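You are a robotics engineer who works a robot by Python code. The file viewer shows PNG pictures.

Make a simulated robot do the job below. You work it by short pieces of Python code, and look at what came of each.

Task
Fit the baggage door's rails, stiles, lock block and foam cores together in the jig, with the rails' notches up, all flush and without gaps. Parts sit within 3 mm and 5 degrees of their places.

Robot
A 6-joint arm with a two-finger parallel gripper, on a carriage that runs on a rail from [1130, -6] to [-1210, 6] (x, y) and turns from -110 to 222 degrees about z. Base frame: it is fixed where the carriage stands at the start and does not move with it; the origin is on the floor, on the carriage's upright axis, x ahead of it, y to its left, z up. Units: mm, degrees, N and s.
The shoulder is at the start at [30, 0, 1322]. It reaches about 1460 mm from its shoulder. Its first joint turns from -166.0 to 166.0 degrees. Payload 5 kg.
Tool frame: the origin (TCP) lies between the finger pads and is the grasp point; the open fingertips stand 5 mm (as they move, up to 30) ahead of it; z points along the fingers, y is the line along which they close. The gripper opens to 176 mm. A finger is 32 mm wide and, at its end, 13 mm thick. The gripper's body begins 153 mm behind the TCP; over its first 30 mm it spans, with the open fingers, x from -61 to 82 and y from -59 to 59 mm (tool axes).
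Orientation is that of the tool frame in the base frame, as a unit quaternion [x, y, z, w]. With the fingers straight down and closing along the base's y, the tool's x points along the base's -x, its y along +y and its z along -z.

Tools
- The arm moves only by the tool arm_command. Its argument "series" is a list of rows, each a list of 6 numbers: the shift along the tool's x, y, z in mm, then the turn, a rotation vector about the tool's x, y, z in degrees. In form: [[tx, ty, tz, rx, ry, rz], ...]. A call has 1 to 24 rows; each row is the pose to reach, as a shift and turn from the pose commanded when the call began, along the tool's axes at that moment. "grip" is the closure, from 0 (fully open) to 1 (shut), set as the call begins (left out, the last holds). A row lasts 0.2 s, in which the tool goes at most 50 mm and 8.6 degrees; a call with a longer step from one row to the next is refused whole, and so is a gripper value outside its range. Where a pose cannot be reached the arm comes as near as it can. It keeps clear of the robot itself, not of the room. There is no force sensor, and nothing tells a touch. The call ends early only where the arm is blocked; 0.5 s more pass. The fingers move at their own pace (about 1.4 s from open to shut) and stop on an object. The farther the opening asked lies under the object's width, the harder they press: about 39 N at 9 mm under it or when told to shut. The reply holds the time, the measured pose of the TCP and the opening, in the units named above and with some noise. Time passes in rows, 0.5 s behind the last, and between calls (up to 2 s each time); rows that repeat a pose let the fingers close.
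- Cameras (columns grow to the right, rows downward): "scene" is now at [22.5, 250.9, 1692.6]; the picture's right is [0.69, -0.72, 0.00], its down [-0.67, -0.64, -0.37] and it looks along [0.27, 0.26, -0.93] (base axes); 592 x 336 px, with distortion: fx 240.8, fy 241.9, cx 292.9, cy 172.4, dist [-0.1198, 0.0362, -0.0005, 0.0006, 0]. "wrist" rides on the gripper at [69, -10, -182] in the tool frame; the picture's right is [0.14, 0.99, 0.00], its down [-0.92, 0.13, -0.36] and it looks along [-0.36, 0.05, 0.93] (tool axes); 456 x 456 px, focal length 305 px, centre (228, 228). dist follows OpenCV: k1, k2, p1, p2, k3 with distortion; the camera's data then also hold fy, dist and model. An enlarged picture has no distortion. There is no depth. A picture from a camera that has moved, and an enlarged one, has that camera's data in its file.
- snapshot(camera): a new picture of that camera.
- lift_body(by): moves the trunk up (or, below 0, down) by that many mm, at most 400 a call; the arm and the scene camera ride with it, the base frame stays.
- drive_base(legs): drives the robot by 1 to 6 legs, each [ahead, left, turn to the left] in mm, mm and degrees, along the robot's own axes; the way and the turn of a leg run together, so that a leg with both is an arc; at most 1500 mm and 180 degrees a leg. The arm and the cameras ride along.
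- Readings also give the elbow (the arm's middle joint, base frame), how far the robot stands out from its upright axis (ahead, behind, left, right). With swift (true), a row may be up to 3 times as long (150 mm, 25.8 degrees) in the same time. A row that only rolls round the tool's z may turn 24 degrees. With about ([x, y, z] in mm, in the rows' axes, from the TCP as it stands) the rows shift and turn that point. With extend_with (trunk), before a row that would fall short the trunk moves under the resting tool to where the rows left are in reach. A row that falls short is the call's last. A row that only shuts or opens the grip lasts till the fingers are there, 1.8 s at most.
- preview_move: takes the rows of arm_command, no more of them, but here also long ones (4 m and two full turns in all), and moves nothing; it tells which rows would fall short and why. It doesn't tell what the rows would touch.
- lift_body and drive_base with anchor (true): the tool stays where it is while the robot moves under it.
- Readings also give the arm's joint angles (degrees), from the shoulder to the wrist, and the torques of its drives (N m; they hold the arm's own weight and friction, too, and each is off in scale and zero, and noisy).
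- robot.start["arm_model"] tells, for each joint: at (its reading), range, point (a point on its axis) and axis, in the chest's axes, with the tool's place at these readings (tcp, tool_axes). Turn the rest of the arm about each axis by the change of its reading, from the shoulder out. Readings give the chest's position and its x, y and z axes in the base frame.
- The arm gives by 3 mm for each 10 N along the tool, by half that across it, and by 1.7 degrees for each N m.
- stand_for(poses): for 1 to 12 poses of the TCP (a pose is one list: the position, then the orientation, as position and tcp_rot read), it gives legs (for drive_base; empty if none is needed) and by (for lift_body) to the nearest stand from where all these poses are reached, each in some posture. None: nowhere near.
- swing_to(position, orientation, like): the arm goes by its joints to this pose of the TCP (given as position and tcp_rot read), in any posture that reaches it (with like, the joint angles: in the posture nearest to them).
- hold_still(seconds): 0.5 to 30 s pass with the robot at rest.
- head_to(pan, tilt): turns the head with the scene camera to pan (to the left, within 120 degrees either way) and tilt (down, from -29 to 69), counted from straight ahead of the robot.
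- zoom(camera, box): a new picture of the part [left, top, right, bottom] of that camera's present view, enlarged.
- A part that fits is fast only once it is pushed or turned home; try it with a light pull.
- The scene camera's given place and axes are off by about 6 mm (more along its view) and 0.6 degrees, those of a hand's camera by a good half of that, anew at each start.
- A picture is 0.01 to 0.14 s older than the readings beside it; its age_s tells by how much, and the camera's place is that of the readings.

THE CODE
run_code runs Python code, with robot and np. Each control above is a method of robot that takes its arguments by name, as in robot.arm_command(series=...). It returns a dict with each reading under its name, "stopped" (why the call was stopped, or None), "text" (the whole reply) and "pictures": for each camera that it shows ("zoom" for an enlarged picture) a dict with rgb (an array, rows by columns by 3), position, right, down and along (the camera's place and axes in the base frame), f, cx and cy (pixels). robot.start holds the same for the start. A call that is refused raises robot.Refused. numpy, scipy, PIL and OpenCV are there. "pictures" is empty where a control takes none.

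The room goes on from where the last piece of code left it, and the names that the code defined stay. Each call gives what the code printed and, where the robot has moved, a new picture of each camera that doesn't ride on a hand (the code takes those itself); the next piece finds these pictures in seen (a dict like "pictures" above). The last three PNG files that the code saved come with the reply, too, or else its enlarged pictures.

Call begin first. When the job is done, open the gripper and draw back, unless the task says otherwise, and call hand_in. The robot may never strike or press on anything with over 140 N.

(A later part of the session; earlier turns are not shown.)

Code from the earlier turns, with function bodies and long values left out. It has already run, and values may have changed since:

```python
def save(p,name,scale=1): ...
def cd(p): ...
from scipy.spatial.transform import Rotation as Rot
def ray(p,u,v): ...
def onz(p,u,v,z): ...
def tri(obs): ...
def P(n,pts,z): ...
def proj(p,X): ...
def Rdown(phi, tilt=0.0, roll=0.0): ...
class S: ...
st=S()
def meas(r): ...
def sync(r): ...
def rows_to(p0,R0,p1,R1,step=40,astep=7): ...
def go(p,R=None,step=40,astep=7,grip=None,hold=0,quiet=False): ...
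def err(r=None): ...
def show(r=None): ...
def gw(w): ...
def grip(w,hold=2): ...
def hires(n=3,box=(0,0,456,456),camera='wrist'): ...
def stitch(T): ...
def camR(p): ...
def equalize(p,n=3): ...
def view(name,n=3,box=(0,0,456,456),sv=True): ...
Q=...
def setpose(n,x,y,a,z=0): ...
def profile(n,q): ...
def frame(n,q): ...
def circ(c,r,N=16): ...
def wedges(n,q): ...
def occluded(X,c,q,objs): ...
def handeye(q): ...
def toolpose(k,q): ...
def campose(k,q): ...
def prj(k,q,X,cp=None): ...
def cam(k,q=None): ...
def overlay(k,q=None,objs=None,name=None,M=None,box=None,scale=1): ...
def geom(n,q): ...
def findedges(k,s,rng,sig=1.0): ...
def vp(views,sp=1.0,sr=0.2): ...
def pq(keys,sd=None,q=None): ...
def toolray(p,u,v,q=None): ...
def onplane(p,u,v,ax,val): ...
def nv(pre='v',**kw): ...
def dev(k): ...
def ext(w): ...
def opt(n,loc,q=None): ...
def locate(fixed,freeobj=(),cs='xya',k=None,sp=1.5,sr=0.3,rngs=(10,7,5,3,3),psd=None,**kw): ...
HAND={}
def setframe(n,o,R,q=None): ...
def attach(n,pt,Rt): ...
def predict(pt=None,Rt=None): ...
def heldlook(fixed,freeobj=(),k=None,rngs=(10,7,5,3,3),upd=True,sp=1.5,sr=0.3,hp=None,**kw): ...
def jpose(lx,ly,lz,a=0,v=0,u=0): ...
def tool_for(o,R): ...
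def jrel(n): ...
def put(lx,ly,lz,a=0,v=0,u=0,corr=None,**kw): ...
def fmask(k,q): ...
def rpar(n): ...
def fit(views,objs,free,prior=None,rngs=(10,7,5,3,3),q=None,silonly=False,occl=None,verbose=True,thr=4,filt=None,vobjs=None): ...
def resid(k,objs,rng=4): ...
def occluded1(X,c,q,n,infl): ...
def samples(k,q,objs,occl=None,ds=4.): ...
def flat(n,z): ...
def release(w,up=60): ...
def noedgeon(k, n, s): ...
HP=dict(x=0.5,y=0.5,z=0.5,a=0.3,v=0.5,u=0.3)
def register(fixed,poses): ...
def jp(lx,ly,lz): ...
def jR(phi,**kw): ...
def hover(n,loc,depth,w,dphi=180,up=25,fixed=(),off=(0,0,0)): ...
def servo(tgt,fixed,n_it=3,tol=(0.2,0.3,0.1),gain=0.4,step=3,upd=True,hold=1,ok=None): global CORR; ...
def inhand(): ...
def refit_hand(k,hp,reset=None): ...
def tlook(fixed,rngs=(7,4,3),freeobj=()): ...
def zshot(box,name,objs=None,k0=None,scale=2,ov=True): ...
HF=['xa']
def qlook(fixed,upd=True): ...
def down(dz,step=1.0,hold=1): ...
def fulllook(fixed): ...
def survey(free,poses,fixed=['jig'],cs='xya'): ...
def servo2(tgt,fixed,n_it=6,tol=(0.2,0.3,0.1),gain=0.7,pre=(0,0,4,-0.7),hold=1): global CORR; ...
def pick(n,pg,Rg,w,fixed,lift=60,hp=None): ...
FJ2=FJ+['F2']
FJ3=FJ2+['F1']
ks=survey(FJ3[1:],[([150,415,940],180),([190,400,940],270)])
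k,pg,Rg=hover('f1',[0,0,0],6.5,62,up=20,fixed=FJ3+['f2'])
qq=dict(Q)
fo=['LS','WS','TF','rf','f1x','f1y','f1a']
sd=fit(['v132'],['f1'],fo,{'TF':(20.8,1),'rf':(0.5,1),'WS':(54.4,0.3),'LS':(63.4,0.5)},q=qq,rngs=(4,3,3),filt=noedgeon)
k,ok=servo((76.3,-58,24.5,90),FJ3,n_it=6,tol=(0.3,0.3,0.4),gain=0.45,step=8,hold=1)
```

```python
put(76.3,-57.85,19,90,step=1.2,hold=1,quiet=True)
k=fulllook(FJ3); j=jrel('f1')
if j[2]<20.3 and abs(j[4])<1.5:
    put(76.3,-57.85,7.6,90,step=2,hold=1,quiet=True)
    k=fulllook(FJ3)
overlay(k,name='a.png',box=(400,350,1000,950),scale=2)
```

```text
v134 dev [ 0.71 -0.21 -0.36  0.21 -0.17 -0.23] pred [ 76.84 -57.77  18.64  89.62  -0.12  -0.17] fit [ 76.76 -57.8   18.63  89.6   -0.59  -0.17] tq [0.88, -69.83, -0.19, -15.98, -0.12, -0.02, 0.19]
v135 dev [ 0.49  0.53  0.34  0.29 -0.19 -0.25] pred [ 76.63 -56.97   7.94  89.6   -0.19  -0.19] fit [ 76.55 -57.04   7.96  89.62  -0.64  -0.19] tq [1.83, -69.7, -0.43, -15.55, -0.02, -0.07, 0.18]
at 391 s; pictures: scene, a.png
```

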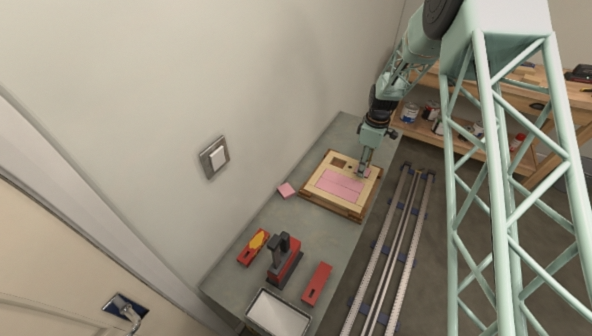

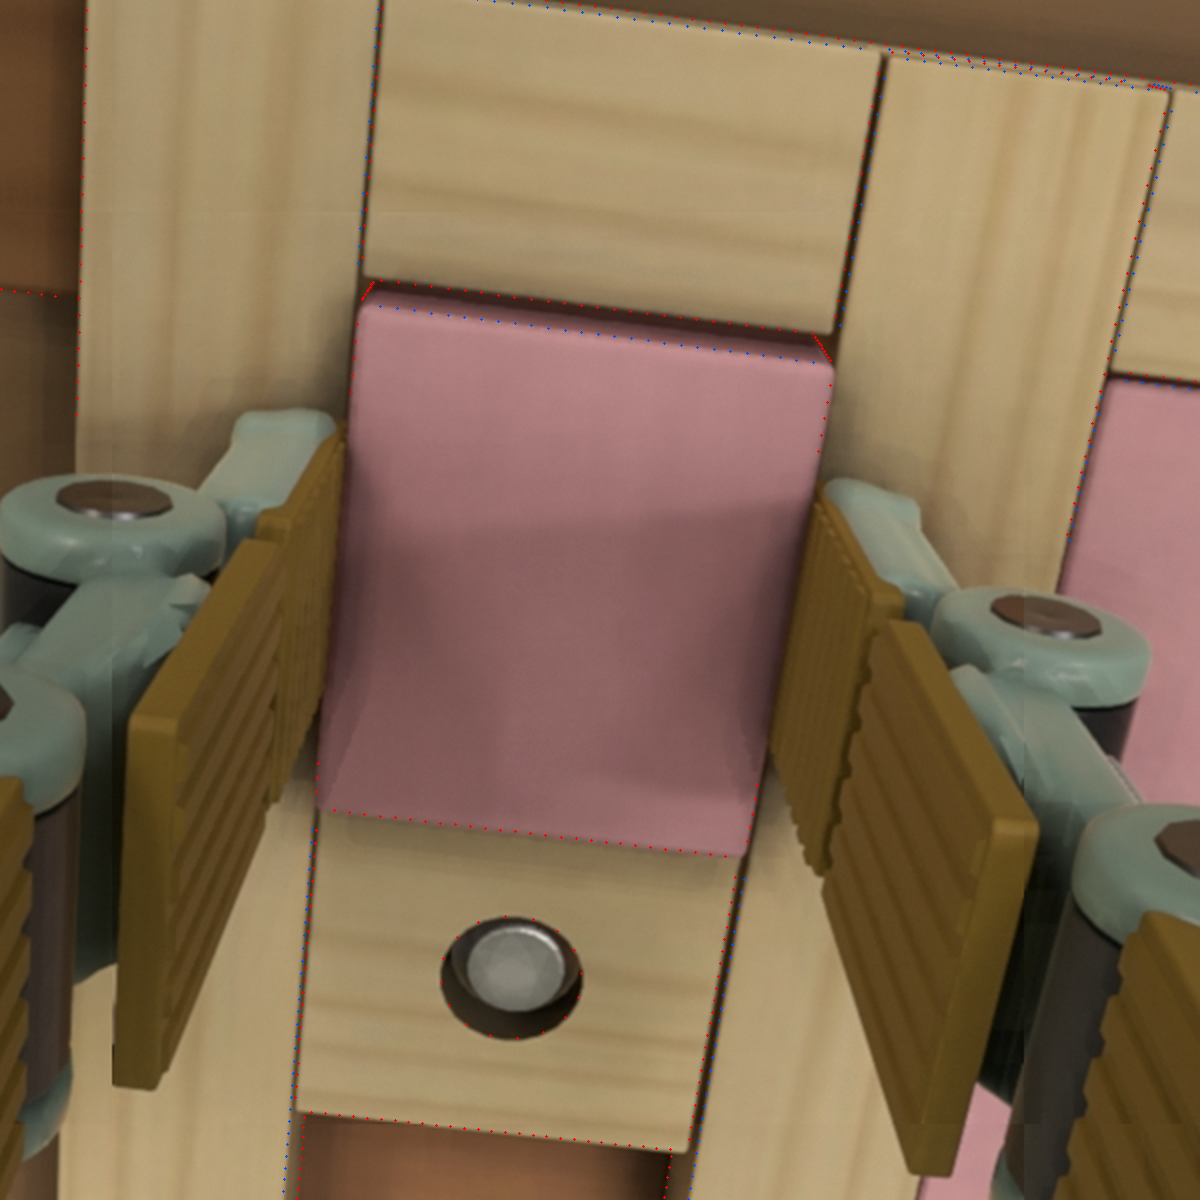

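```python
put(76.2,-58.4,7.3,90,step=1,hold=1,quiet=True)
release(61,55); flat('f1',Q['jz']-Q['z0']+0.35)
k=locate(FJ3,['f1'],cs='xyazvu',filt=noedgeon,psd=dict(z=2,v=1,u=1)); print(jrel('f1')); flat('f1',Q['jz']-Q['z0']+0.35)
overlay(k,name='a.png')
FJ4=FJ3+['f1']
R2=Rdown(Q['f2a']+180,tilt=-20)
tip=np.array([Q['f2x'],Q['f2y'],Q['z0']+20.8-10.5]); pg=tip-R2[:,2]*29.2
print(R2[:,2],pg)
go([0,480,950],Rdown(250,tilt=-10),grip=gw(62),step=25,quiet=True)
go(pg-R2[:,2]*90,R2,step=20,quiet=True)
go(pg-R2[:,2]*35,R2,step=12,hold=2)
k=locate(FJ4,['f2'],filt=noedgeon)
overlay(k,name='b.png')
c=proj(robot.snapshot(camera='scene')['pictures']['scene'],[-50,560,980])[0]
save(robot.zoom(camera='scene',box=[c[0]-60,c[1]-55,c[0]+60,c[1]+55])['pictures']['zoom'],'c.png',2)
```

```text
pos [207.9 349.9 873.5] err [ 0.59 -0.19  2.49] [0.33 0.09 0.16] w 60.7 j [-23.2, 54.1, 0.0, 87.9, 0.0, 38.0, -66.3] elb [-93.1, 221.8, 1548.8]
n 811 median|r| 0.45 inl 0.85
v136 dev [ 0.22  0.05 -0.89  0.39 -0.36  0.16]
f1x=208.67±0.27  f1y=350.94±0.34  f1a=89.63±0.23  f1z=24.48±0.66  f1v=-0.23±0.69  f1u=0.07±0.81
[ 77.08 -57.92   3.98  89.87  -0.23   0.07]
[ 0.16  0.3  -0.94] [-34.78 592.14 836.91]
pos [-39.9 580.7 868.9] err [ 0.43 -0.84 -0.9 ] [-0.17 -0.17  0.08] w 62.2 j [-43.3, 46.9, 0.0, 114.8, 95.0, 6.3, -113.1] elb [-231.8, 352.1, 1616.9]
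n 258 median|r| 0.22 inl 0.90
v137 dev [-0.14 -0.73 -0.76 -0.17  0.05  0.03]
f2x=-29.94±0.24  f2y=601.19±0.20  f2a=62.21±0.19
at 401 s; pictures: scene, a.png, b.png, c.png
```

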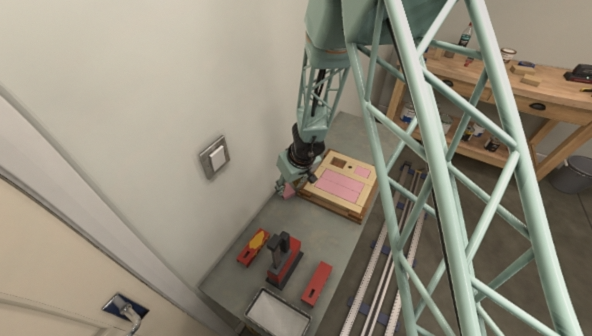

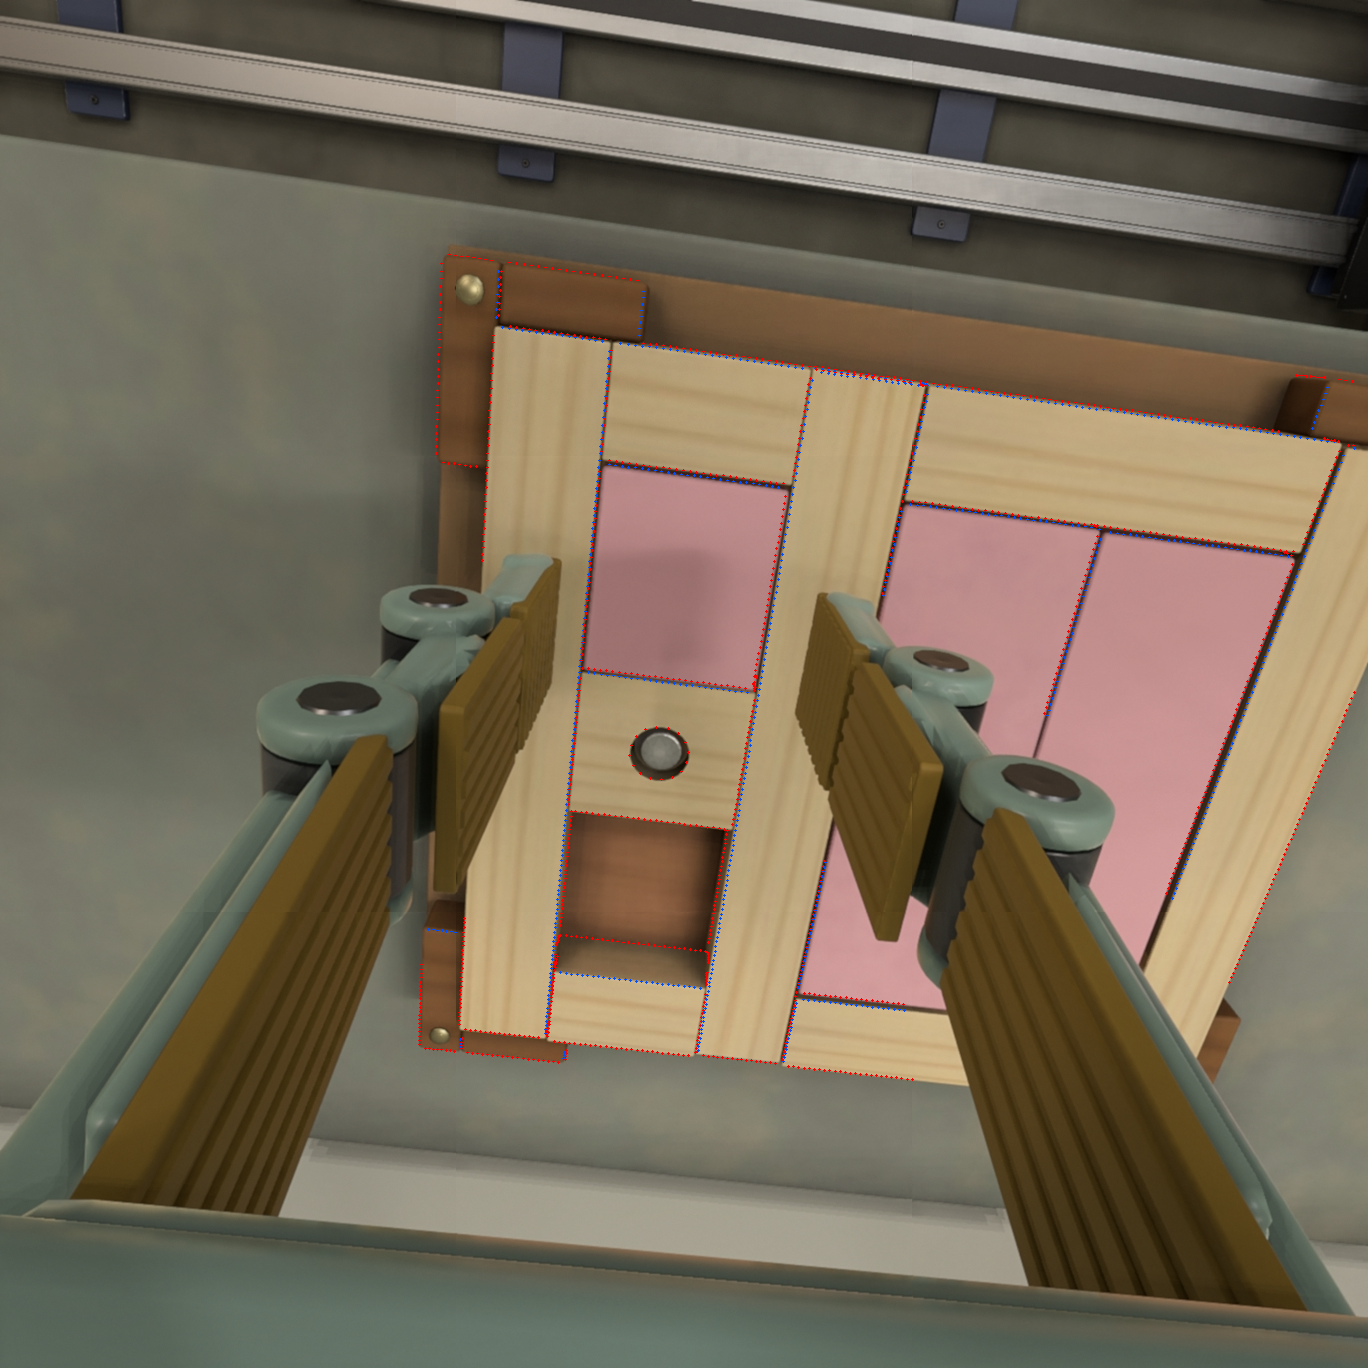

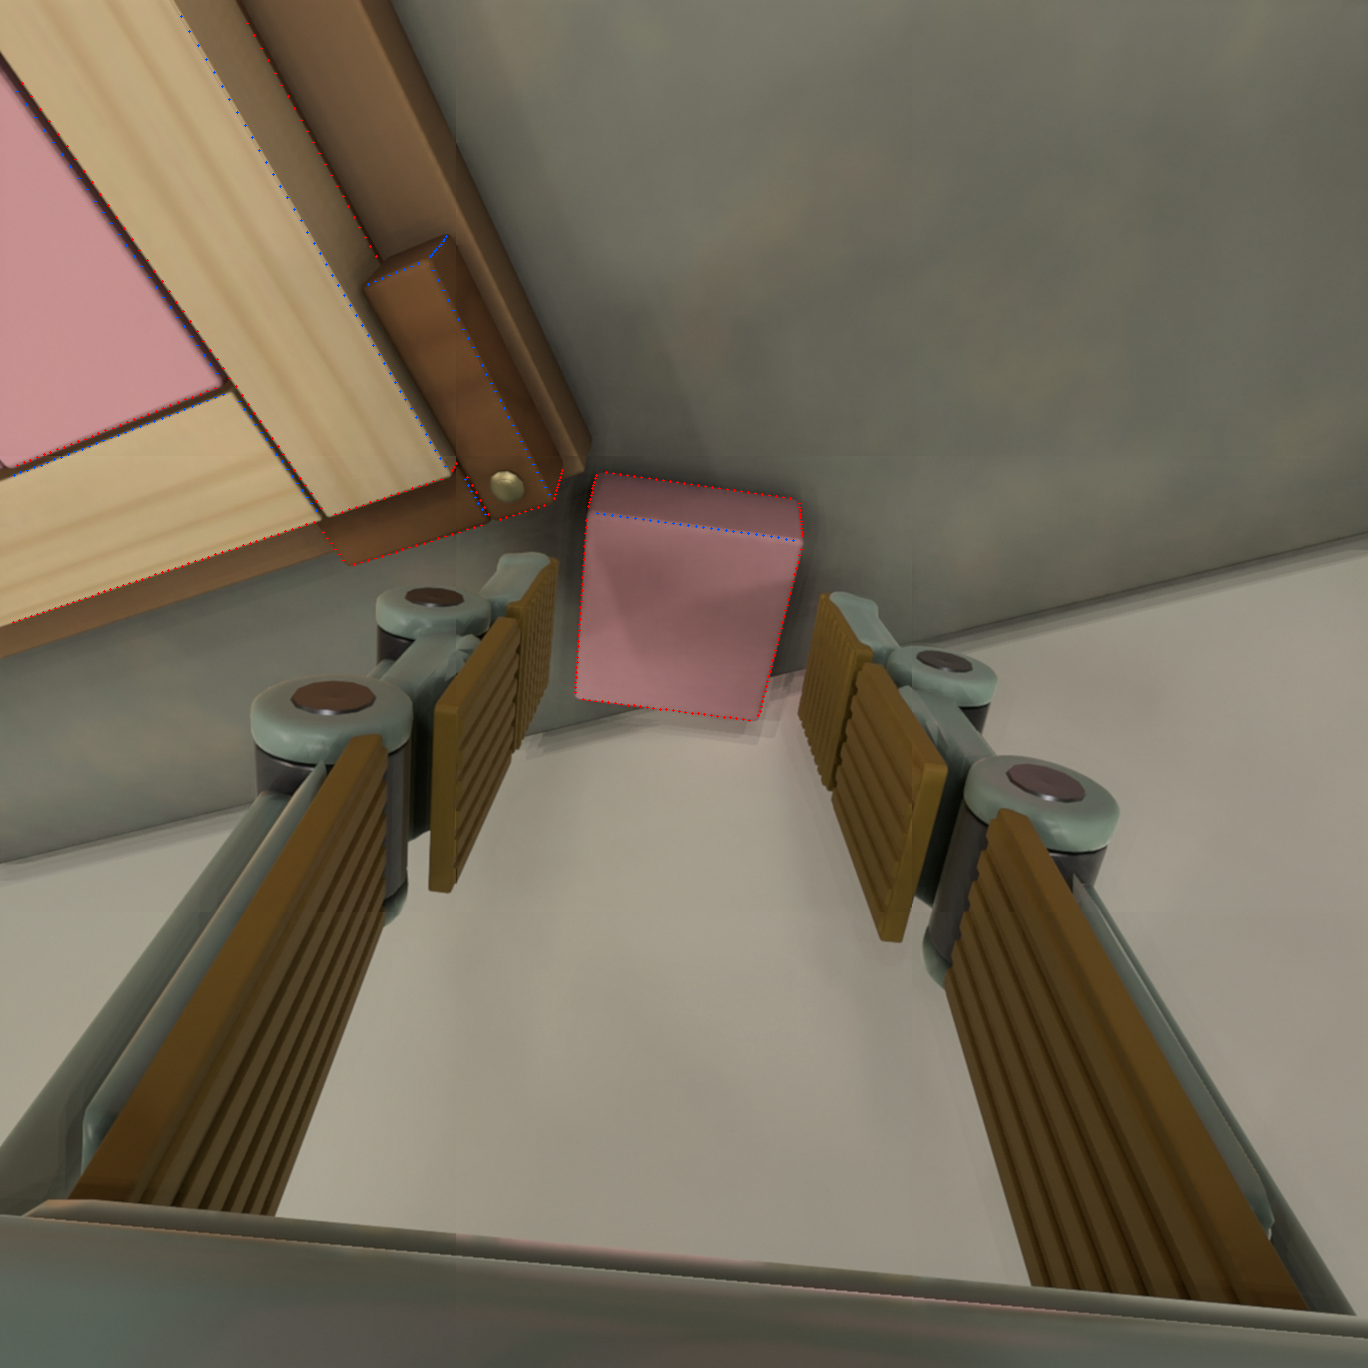

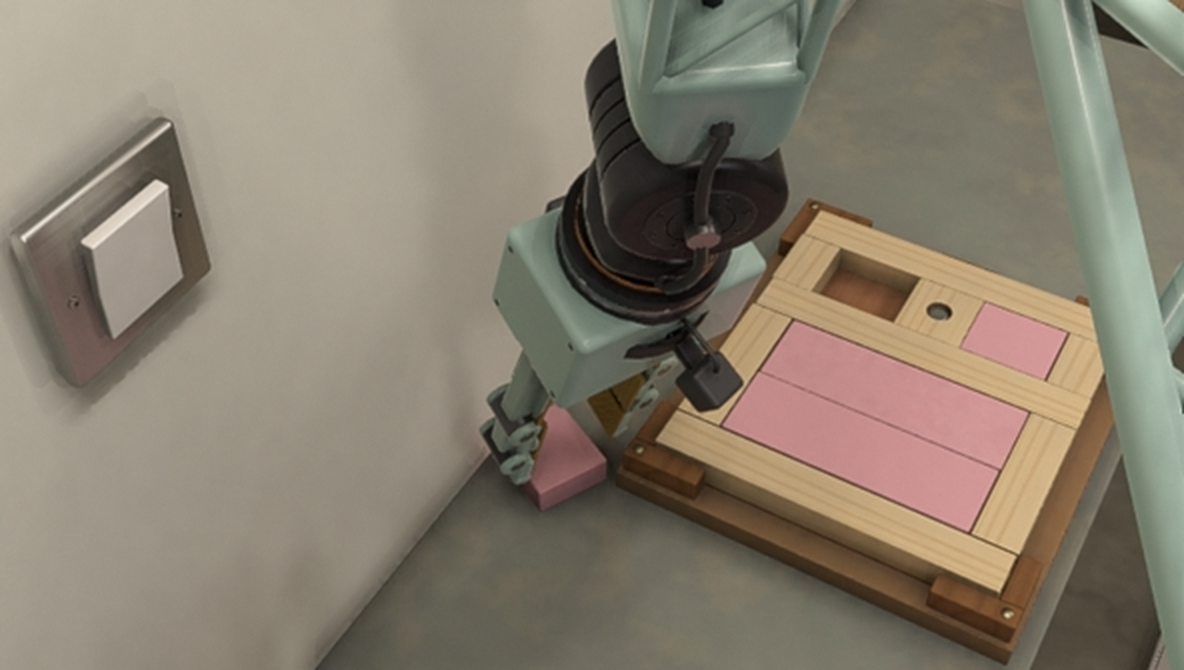

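```python
d=dev(k); tip=np.array([Q['f2x'],Q['f2y'],Q['z0']+20.8-10.5]); pg=tip-R2[:,2]*29.2-d[:3]
go(pg-R2[:,2]*10,R2,step=5,hold=1)
go(pg,R2,step=2.5,hold=1)
k=locate(FJ4+['f2'],filt=noedgeon)
attach('f2',*toolpose(k,Q)); HAND['t'][1]=0; print(inhand())
grip(50,hold=3)
go(st.p+[0,0,8],step=3,quiet=True)
go(st.p+[-2,-3,42],step=6,quiet=True)
go(st.p+[-10,-20,25],step=8,hold=1)
k=heldlook(FJ4,filt=noedgeon); overlay(k,name='a.png')
```

```text
pos [-36.3 589.5 847.6] err [-0.28 -0.55  0.53] [-0.17 -0.17  0.08] w 62.2 j [-43.6, 49.1, 0.0, 113.5, 103.8, 6.4, -121.6] elb [-220.0, 361.9, 1594.2]
pos [-34.2 593.4 837.7] err [0.23 0.32 0.03] [-0.17 -0.17  0.08] w 62.2 j [-43.7, 50.0, 0.0, 112.9, 106.6, 6.4, -124.4] elb [-219.4, 364.7, 1589.0]
n 210 median|r| 0.28 inl 0.80
v138 dev [-0.93 -0.16  0.26 -0.13  0.07  0.1 ]
(array([ 3.91,  0.  , 39.8 ]), array([-0.28, 19.85, -0.09]))
pos [-34.5 592.7 838.9] err [-0.07 -0.38  1.23] [-0.17 -0.17  0.08] w 54.2 j [-43.7, 50.0, 0.0, 112.8, 105.9, 6.4, -123.7] elb [-217.9, 365.7, 1587.6]
pos [-46.3 569.1 913.1] err [ 0.13 -0.98  0.43] [-0.17 -0.17  0.08] w 54.2 j [-42.9, 42.9, 0.0, 116.5, 74.4, 6.7, -92.7] elb [-252.7, 326.0, 1650.3]
n 245 median|r| 0.22 inl 0.93
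n 56 median|r| 0.22 inl 0.77
v139 dev [ 0.36 -0.54 -0.28 -0.05  0.15  0.14]
f2x=-41.44±0.23  f2y=578.23±0.35  f2z=74.20±0.47  f2a=62.56±0.24  f2v=-0.32±0.50  f2u=0.06±0.39
  in hand [ 4.01 -0.17 40.04] [ 0.05 19.56 -0.03]
at 410 s; pictures: scene, a.png
```

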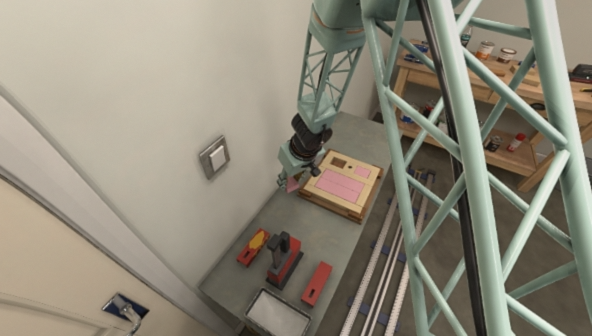

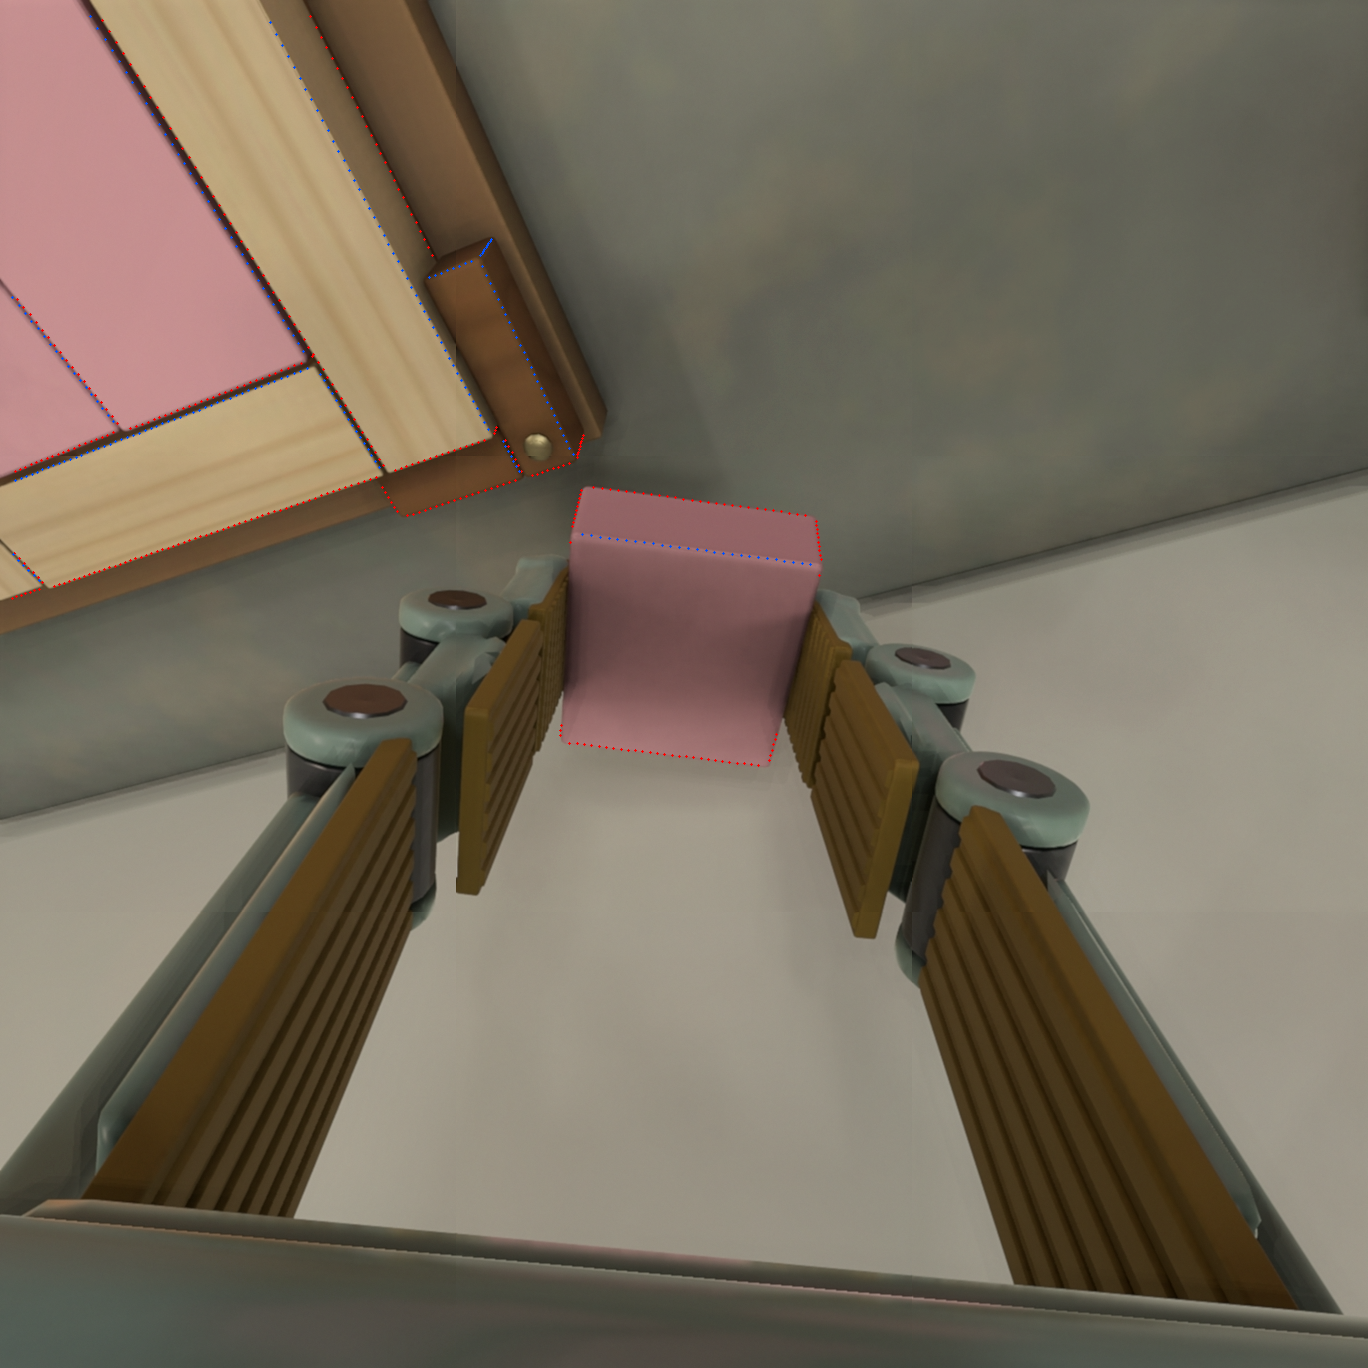

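```python
def putw(x,y,z,a,**kw):
    p,R=tool_for(np.array([x,y,Q['z0']+z]),Rot.from_euler('z',a,degrees=True).as_matrix()); return go(p,R,**kw)
putw(0,540,105,65,step=10,astep=3)
putw(200,450,105,80,step=20,astep=3)
putw(355,400,100,90,step=20,astep=3)
putw(355,400,12,90,step=15,hold=1)
k=heldlook(FJ4,filt=noedgeon,hp=HP); d=dev(k)
putw(355,400,-0.3-d[2],90,step=2.5,hold=1)
predict(); flat('f2',0); Q['f2x']+=d[0];Q['f2y']+=d[1]
grip(63); go(st.p-st.R[:,2]*25,step=8,quiet=True); go(st.p+[0,0,50],step=20,quiet=True); HAND.clear()
k,pg,Rg=hover('f2',[0,0,0],6.5,62,up=20,fixed=FJ4)
overlay(k,name='a.png')
```

```text
pos [ -3.9 530.  943.1] err [ 0.3  -1.33 -0.14] [-0.04  0.02 -0.31] w 54.2 j [-37.9, 40.7, 0.0, 114.8, 51.6, 11.0, -76.5] elb [-237.5, 283.6, 1666.7]
pos [198.1 440.9 943.6] err [-0.08  0.36  0.36] [ 0.38 -0.12 -0.26] w 54.2 j [-22.7, 48.7, 0.0, 93.3, 33.5, 31.2, -84.8] elb [-120.9, 203.0, 1603.2]
pos [354.8 389.4 938. ] err [-0.05 -0.97 -0.24] [ 0.31  0.12 -0.01] w 54.2 j [-15.9, 60.1, 0.0, 65.7, 24.7, 51.4, -88.9] elb [-36.1, 164.8, 1489.4]
pos [355.2 390.3 849.9] err [ 0.35 -0.07 -0.34] [ 0.15 -0.2  -0.06] w 54.2 j [-16.0, 65.0, 0.0, 65.8, 26.4, 46.6, -91.8] elb [-16.3, 171.6, 1437.7]
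n 256 median|r| 0.64 inl 0.84
n 56 median|r| 0.12 inl 1.00
v140 dev [ 0.29 -0.03 -0.57  0.15  0.02 -0.  ]
f2x=355.18±0.12  f2y=400.03±0.23  f2z=11.68±0.29  f2a=90.10±0.18  f2v=-0.45±0.31  f2u=0.02±0.25
  in hand [ 3.97 -0.08 39.82] [ 0.15 19.26 -0.  ]
pos [355.  391.4 839.1] err [0.06 0.78 0.77] [ 0.45 -0.2   0.04] w 54.2 j [-16.0, 65.8, 0.0, 65.6, 26.6, 46.3, -92.2] elb [-13.2, 171.0, 1429.2]
pos [354.6 391.6 839.4] err [-0.34  0.98  1.07] [-0.06 -0.38  0.17] w 62.8 j [-16.2, 65.6, 0.0, 65.8, 26.1, 45.8, -91.7] elb [-15.2, 173.7, 1430.1]
pos [355.5 400.8 863.8] err [0.21 0.83 1.19] [ 0.24 -0.08  0.16] w 62.8 j [-22.5, 66.9, 0.0, 56.4, 0.2, 56.4, -67.7] elb [-28.9, 240.1, 1417.8]
n 360 median|r| 0.45 inl 0.88
v141 dev [ 0.4   0.34 -1.26  0.28  0.15  0.01]
f2x=355.08±0.11  f2y=400.07±0.19  f2a=89.89±0.19
at 426 s; pictures: scene, a.png
```

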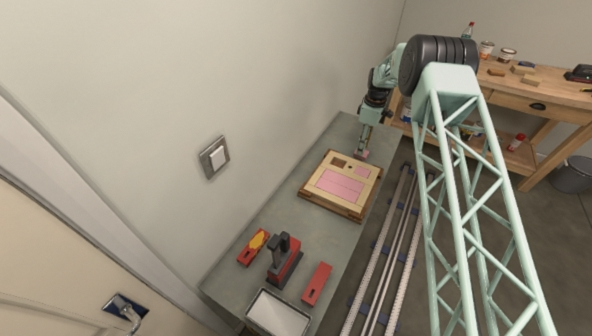

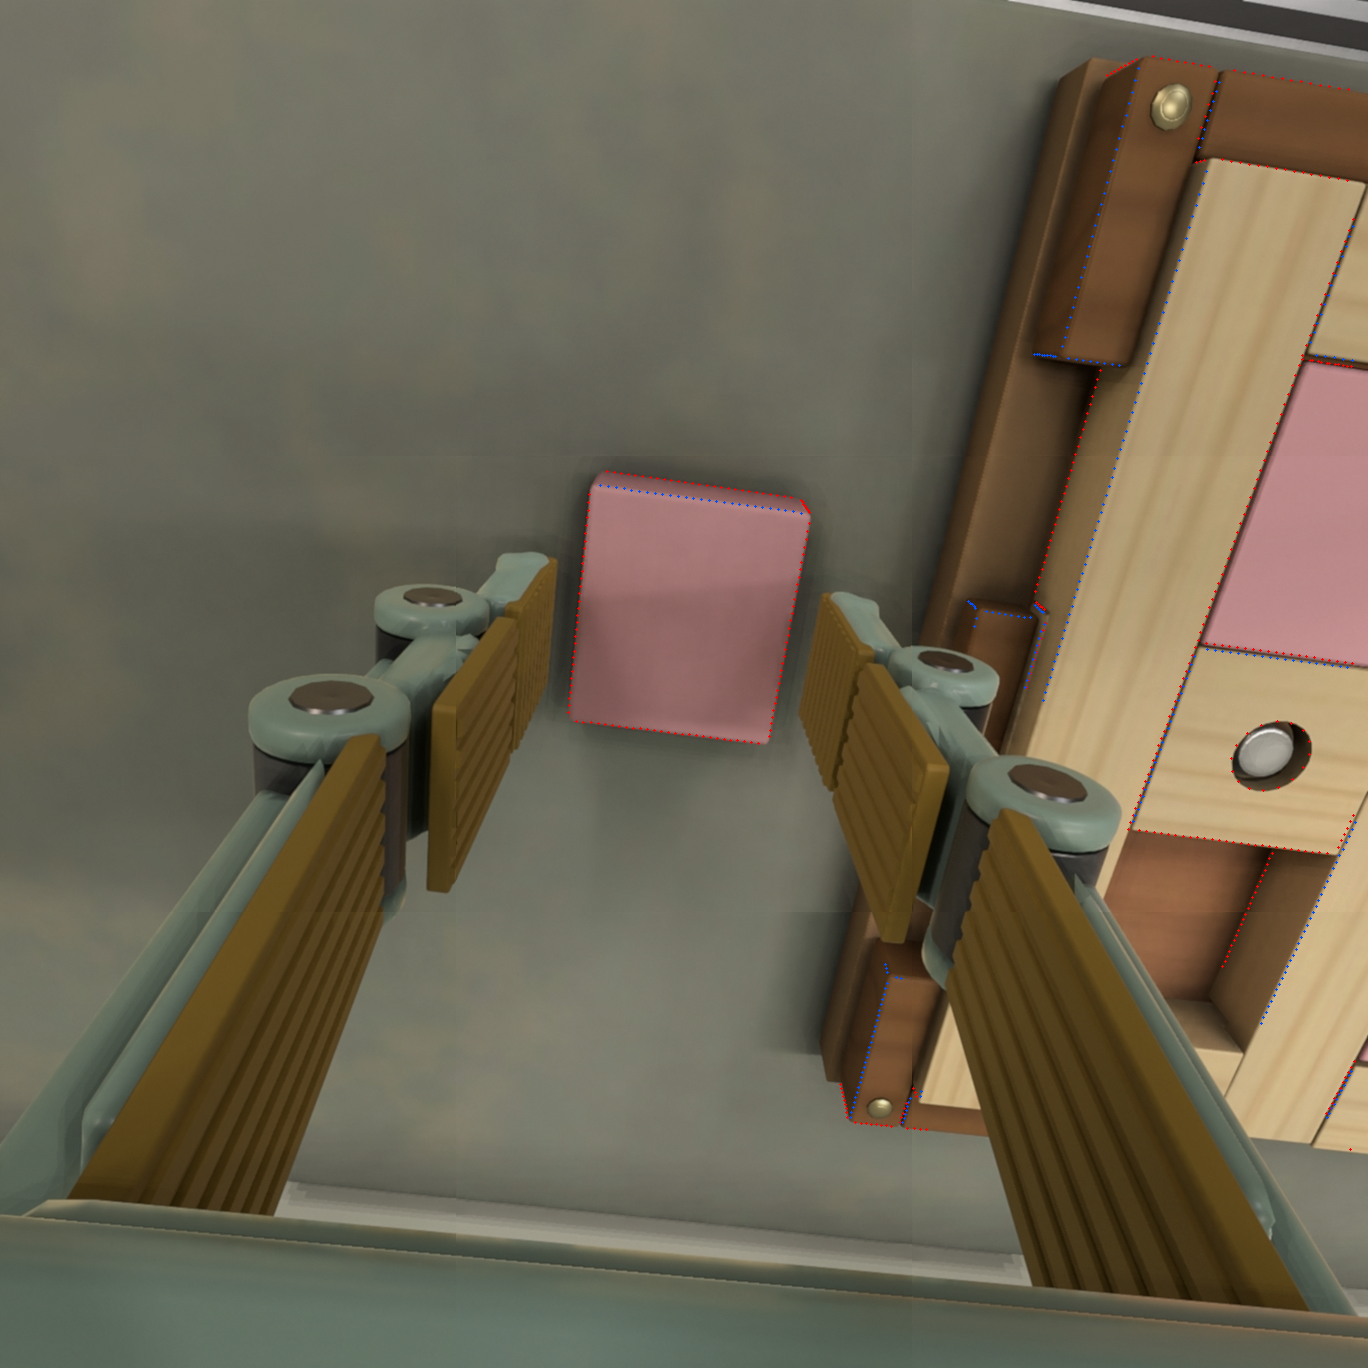

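```python
go(st.p+[0,0,70],step=20,quiet=True)
ks=survey(FJ4[1:],[([205,430,930],270),([185,440,930],200)])
overlay(ks[0],name='a.png')
go([330,410,940],Rdown(270),grip=gw(62),step=25,quiet=True)
k,pg,Rg=hover('f2',[0,0,0],6.8,62,up=20,fixed=FJ4)
k=pick('f2',pg-[0,0,0.5],Rg,50,FJ4,lift=80)
overlay(k,name='b.png')
```

```text
n 1883 median|r| 0.20 inl 0.99
r1 [   0.61 -106.68    0.35   -0.02    0.      0.  ]
r2 [  0.15 106.63   0.35  -0.     0.     0.  ]
lk [76.5  -0.35  0.35  0.07  0.    0.  ]
s3 [32.73 -0.92  0.35 90.02  0.    0.  ]
s1 [120.51  -0.32   0.35  90.02   0.     0.  ]
s2 [-120.52    0.49    0.35   90.14    0.      0.  ]
F2 [-13.91  -0.51   0.35  90.03   0.     0.  ]
F1 [-73.45   0.17   0.35  89.87   0.     0.  ]
f1 [ 76.59 -57.69   0.35  89.94   0.     0.  ]
pos [355.5 400.3 863.5] err [0.42 0.23 1.19] [0.24 0.08 0.11] w 62.4 j [-22.5, 67.0, 0.0, 56.2, 0.2, 56.8, -67.6] elb [-32.9, 237.6, 1417.6]
n 380 median|r| 0.30 inl 0.93
v144 dev [0.25 0.4  0.01 0.15 0.13 0.07]
f2x=355.24±0.11  f2y=400.29±0.18  f2a=89.98±0.20
pos [355.6 400.3 843.4] err [0.61 0.41 1.6 ] [0.24 0.08 0.02] w 62.2 j [-22.5, 68.2, 0.0, 56.2, 0.2, 55.6, -67.6] elb [-25.8, 240.8, 1403.4]
n 316 median|r| 0.31 inl 0.89
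v145 dev [ 0.18  0.57 -0.28  0.16  0.1  -0.01]
tip depth 7.316617835373563
at grasp (array([ 0.29, -0.14, 42.35]), array([ 0.01,  0.16, -0.1 ]))
pos [356.3 400.2 842.7] err [1.31 0.31 0.9 ] [ 0.16 -0.    0.02] w 54.3 j [-22.5, 68.2, 0.0, 56.2, 0.2, 55.6, -67.6] elb [-25.8, 240.8, 1403.4]
pos [355.3 400.4 921.9] err [0.31 0.51 0.1 ] [0.08 0.08 0.02] w 54.3 j [-22.5, 63.8, 0.0, 55.9, 0.2, 60.2, -67.6] elb [-41.2, 233.9, 1451.6]
n 490 median|r| 0.30 inl 0.89
n 59 median|r| 0.63 inl 1.00
v146 dev [-0.01  0.78  1.01  0.12 -0.09  0.06]
f2x=355.16±0.14  f2y=400.47±0.11  f2z=81.22±0.25  f2a=90.10±0.20  f2v=-0.02±0.28  f2u=-0.24±0.29
  in hand [ 0.29 -0.11 42.42] [ 0.06  0.1  -0.15]
at 442 s; pictures: scene, a.png, b.png
```

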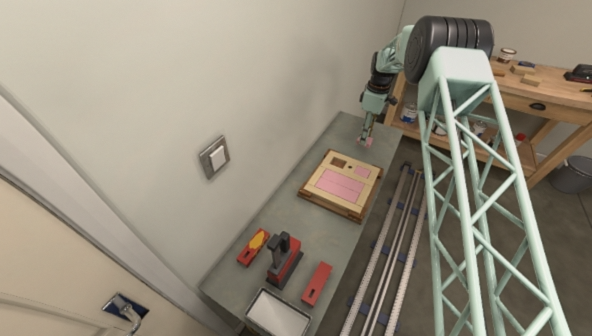

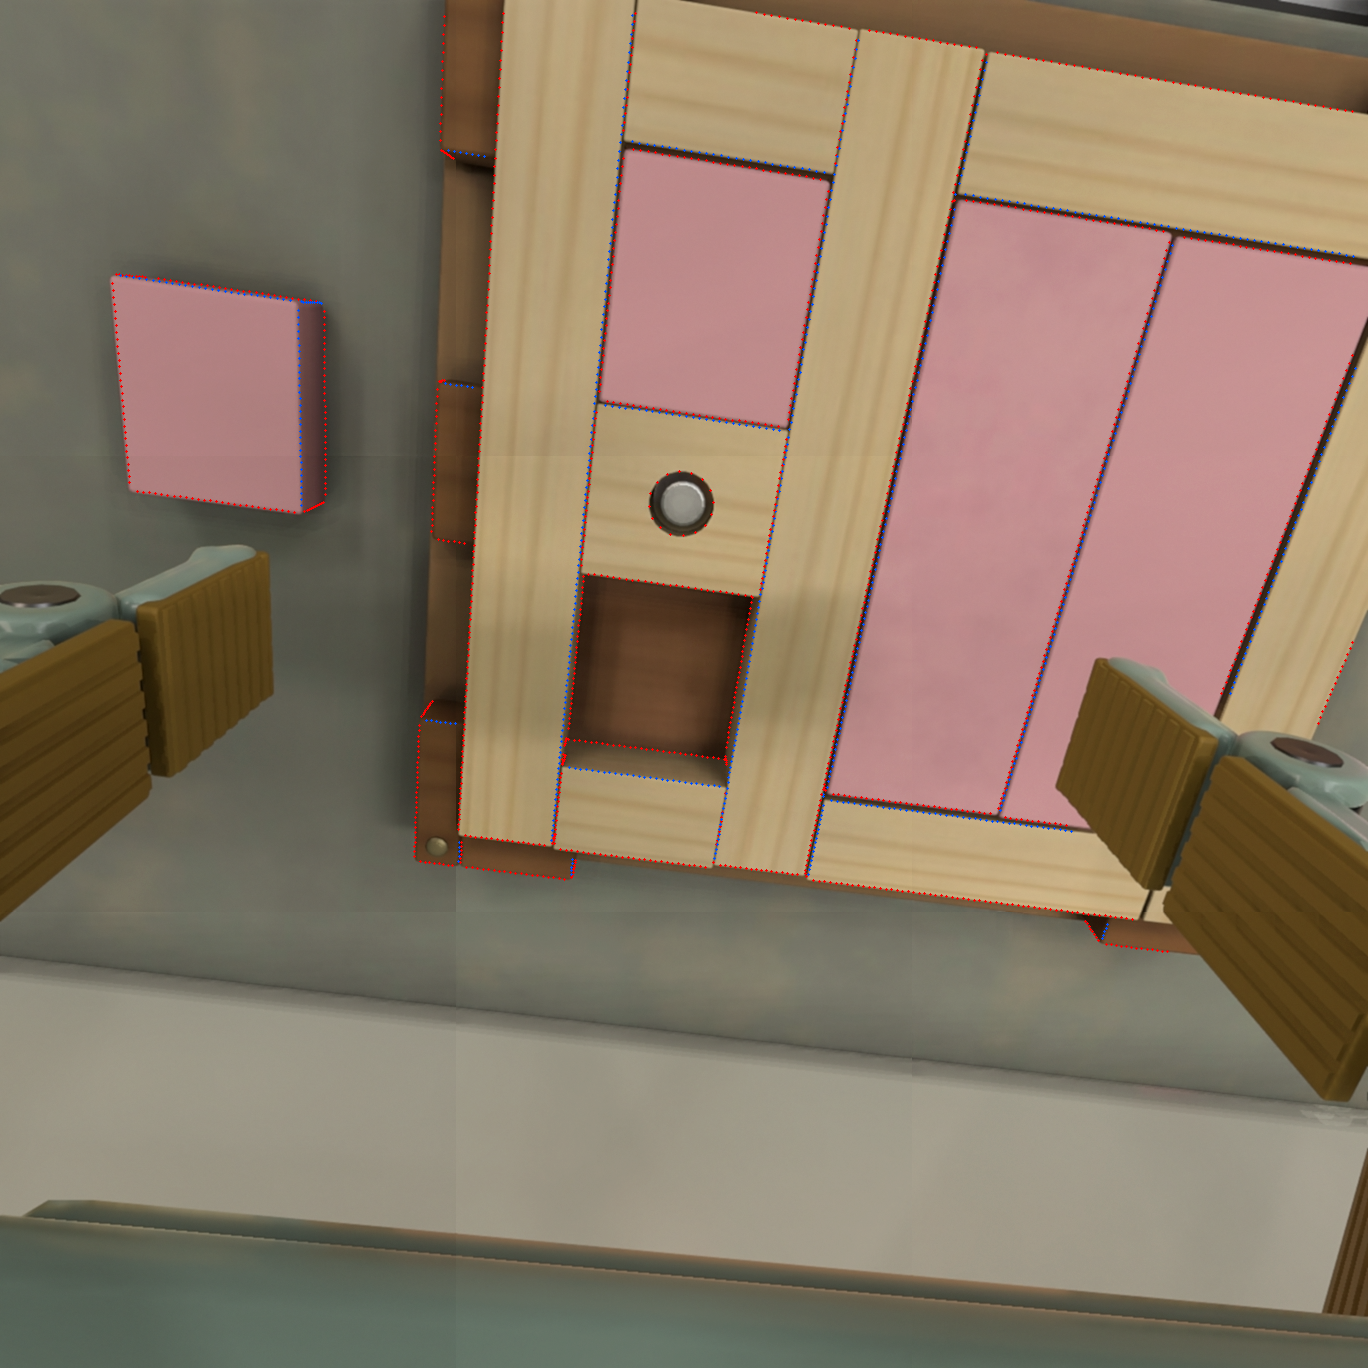

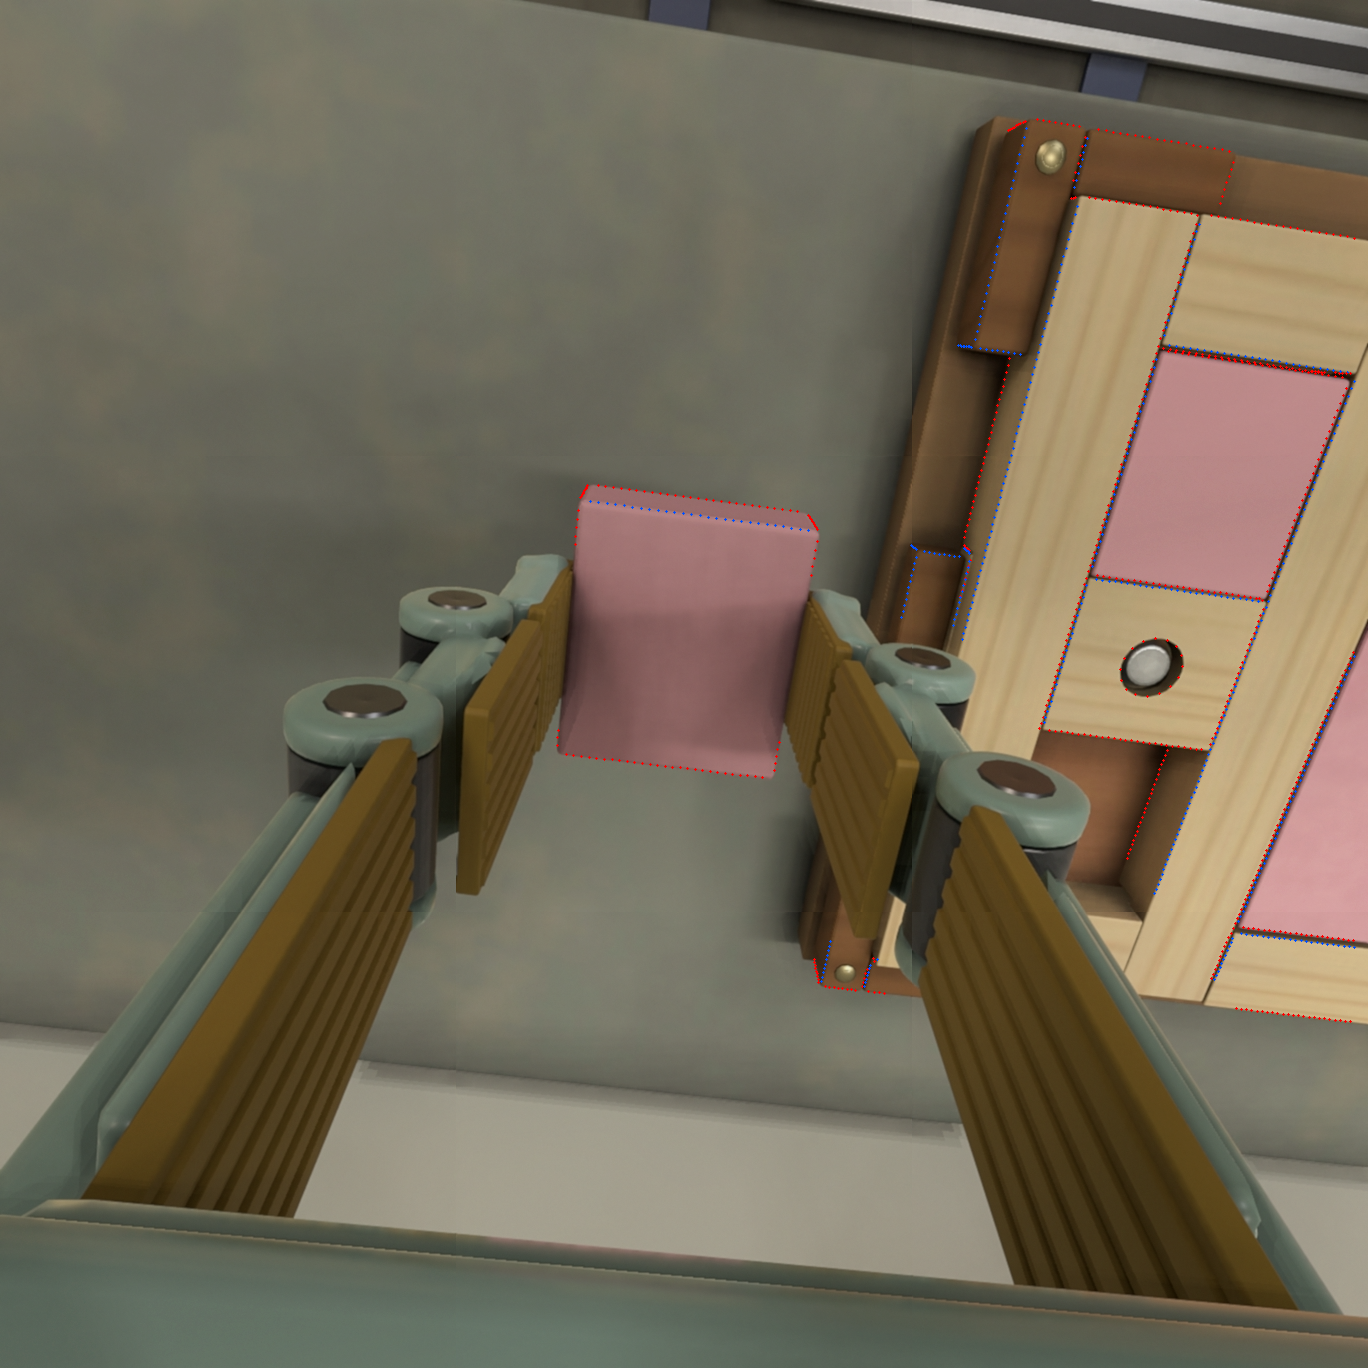

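```python
CORR=np.array([0.3,0.2,0,0.2,0.0,0.05])
put(76.6,57.7,55,90,step=25,astep=5,quiet=True)
k,ok=servo((76.6,57.7,24,90),FJ4,n_it=8,tol=(0.22,0.45,0.3),gain=0.45,step=8,hold=1)
print(ok)
if ok:
    down(4.5,step=1.2)
    k=fulllook(FJ4); j=jrel('f2')
    if j[2]<20.6 and abs(j[4])<1.5:
        put(76.6,57.7,9.8,90,step=2,hold=1,quiet=True)
        k=fulllook(FJ4)
overlay(k,name='a.png',box=(400,350,1000,950),scale=2)
```

```text
v147 rel [76.91 57.12 24.29 89.84  0.23 -0.25] err [ 0.31 -0.58  0.29 -0.16  0.23 -0.25] corr [0.3  0.2  0.05]
v148 rel [76.52 57.49 24.35 89.84  0.18 -0.28] err [-0.08 -0.21  0.35 -0.16  0.18 -0.28] corr [ 0.44 -0.06  0.01]
True
v149 dev [-0.09  0.21  0.4  -0.04 -0.26 -0.14] pred [76.27 57.79 19.9  89.85  0.24 -0.27] fit [76.27 57.81 19.98 89.88 -0.25 -0.27] tq [0.96, -74.21, -0.85, -17.5, 0.0, -0.01, 0.22]
v150 dev [ 0.29  0.55 -0.15 -0.03 -0.21 -0.12] pred [76.6  58.15  9.65 89.87  0.23 -0.21] fit [76.62 58.3   9.67 89.91 -0.46 -0.21] tq [1.05, -74.02, -0.39, -18.06, -0.08, 0.0, 0.24]
at 448 s; pictures: scene, a.png
```

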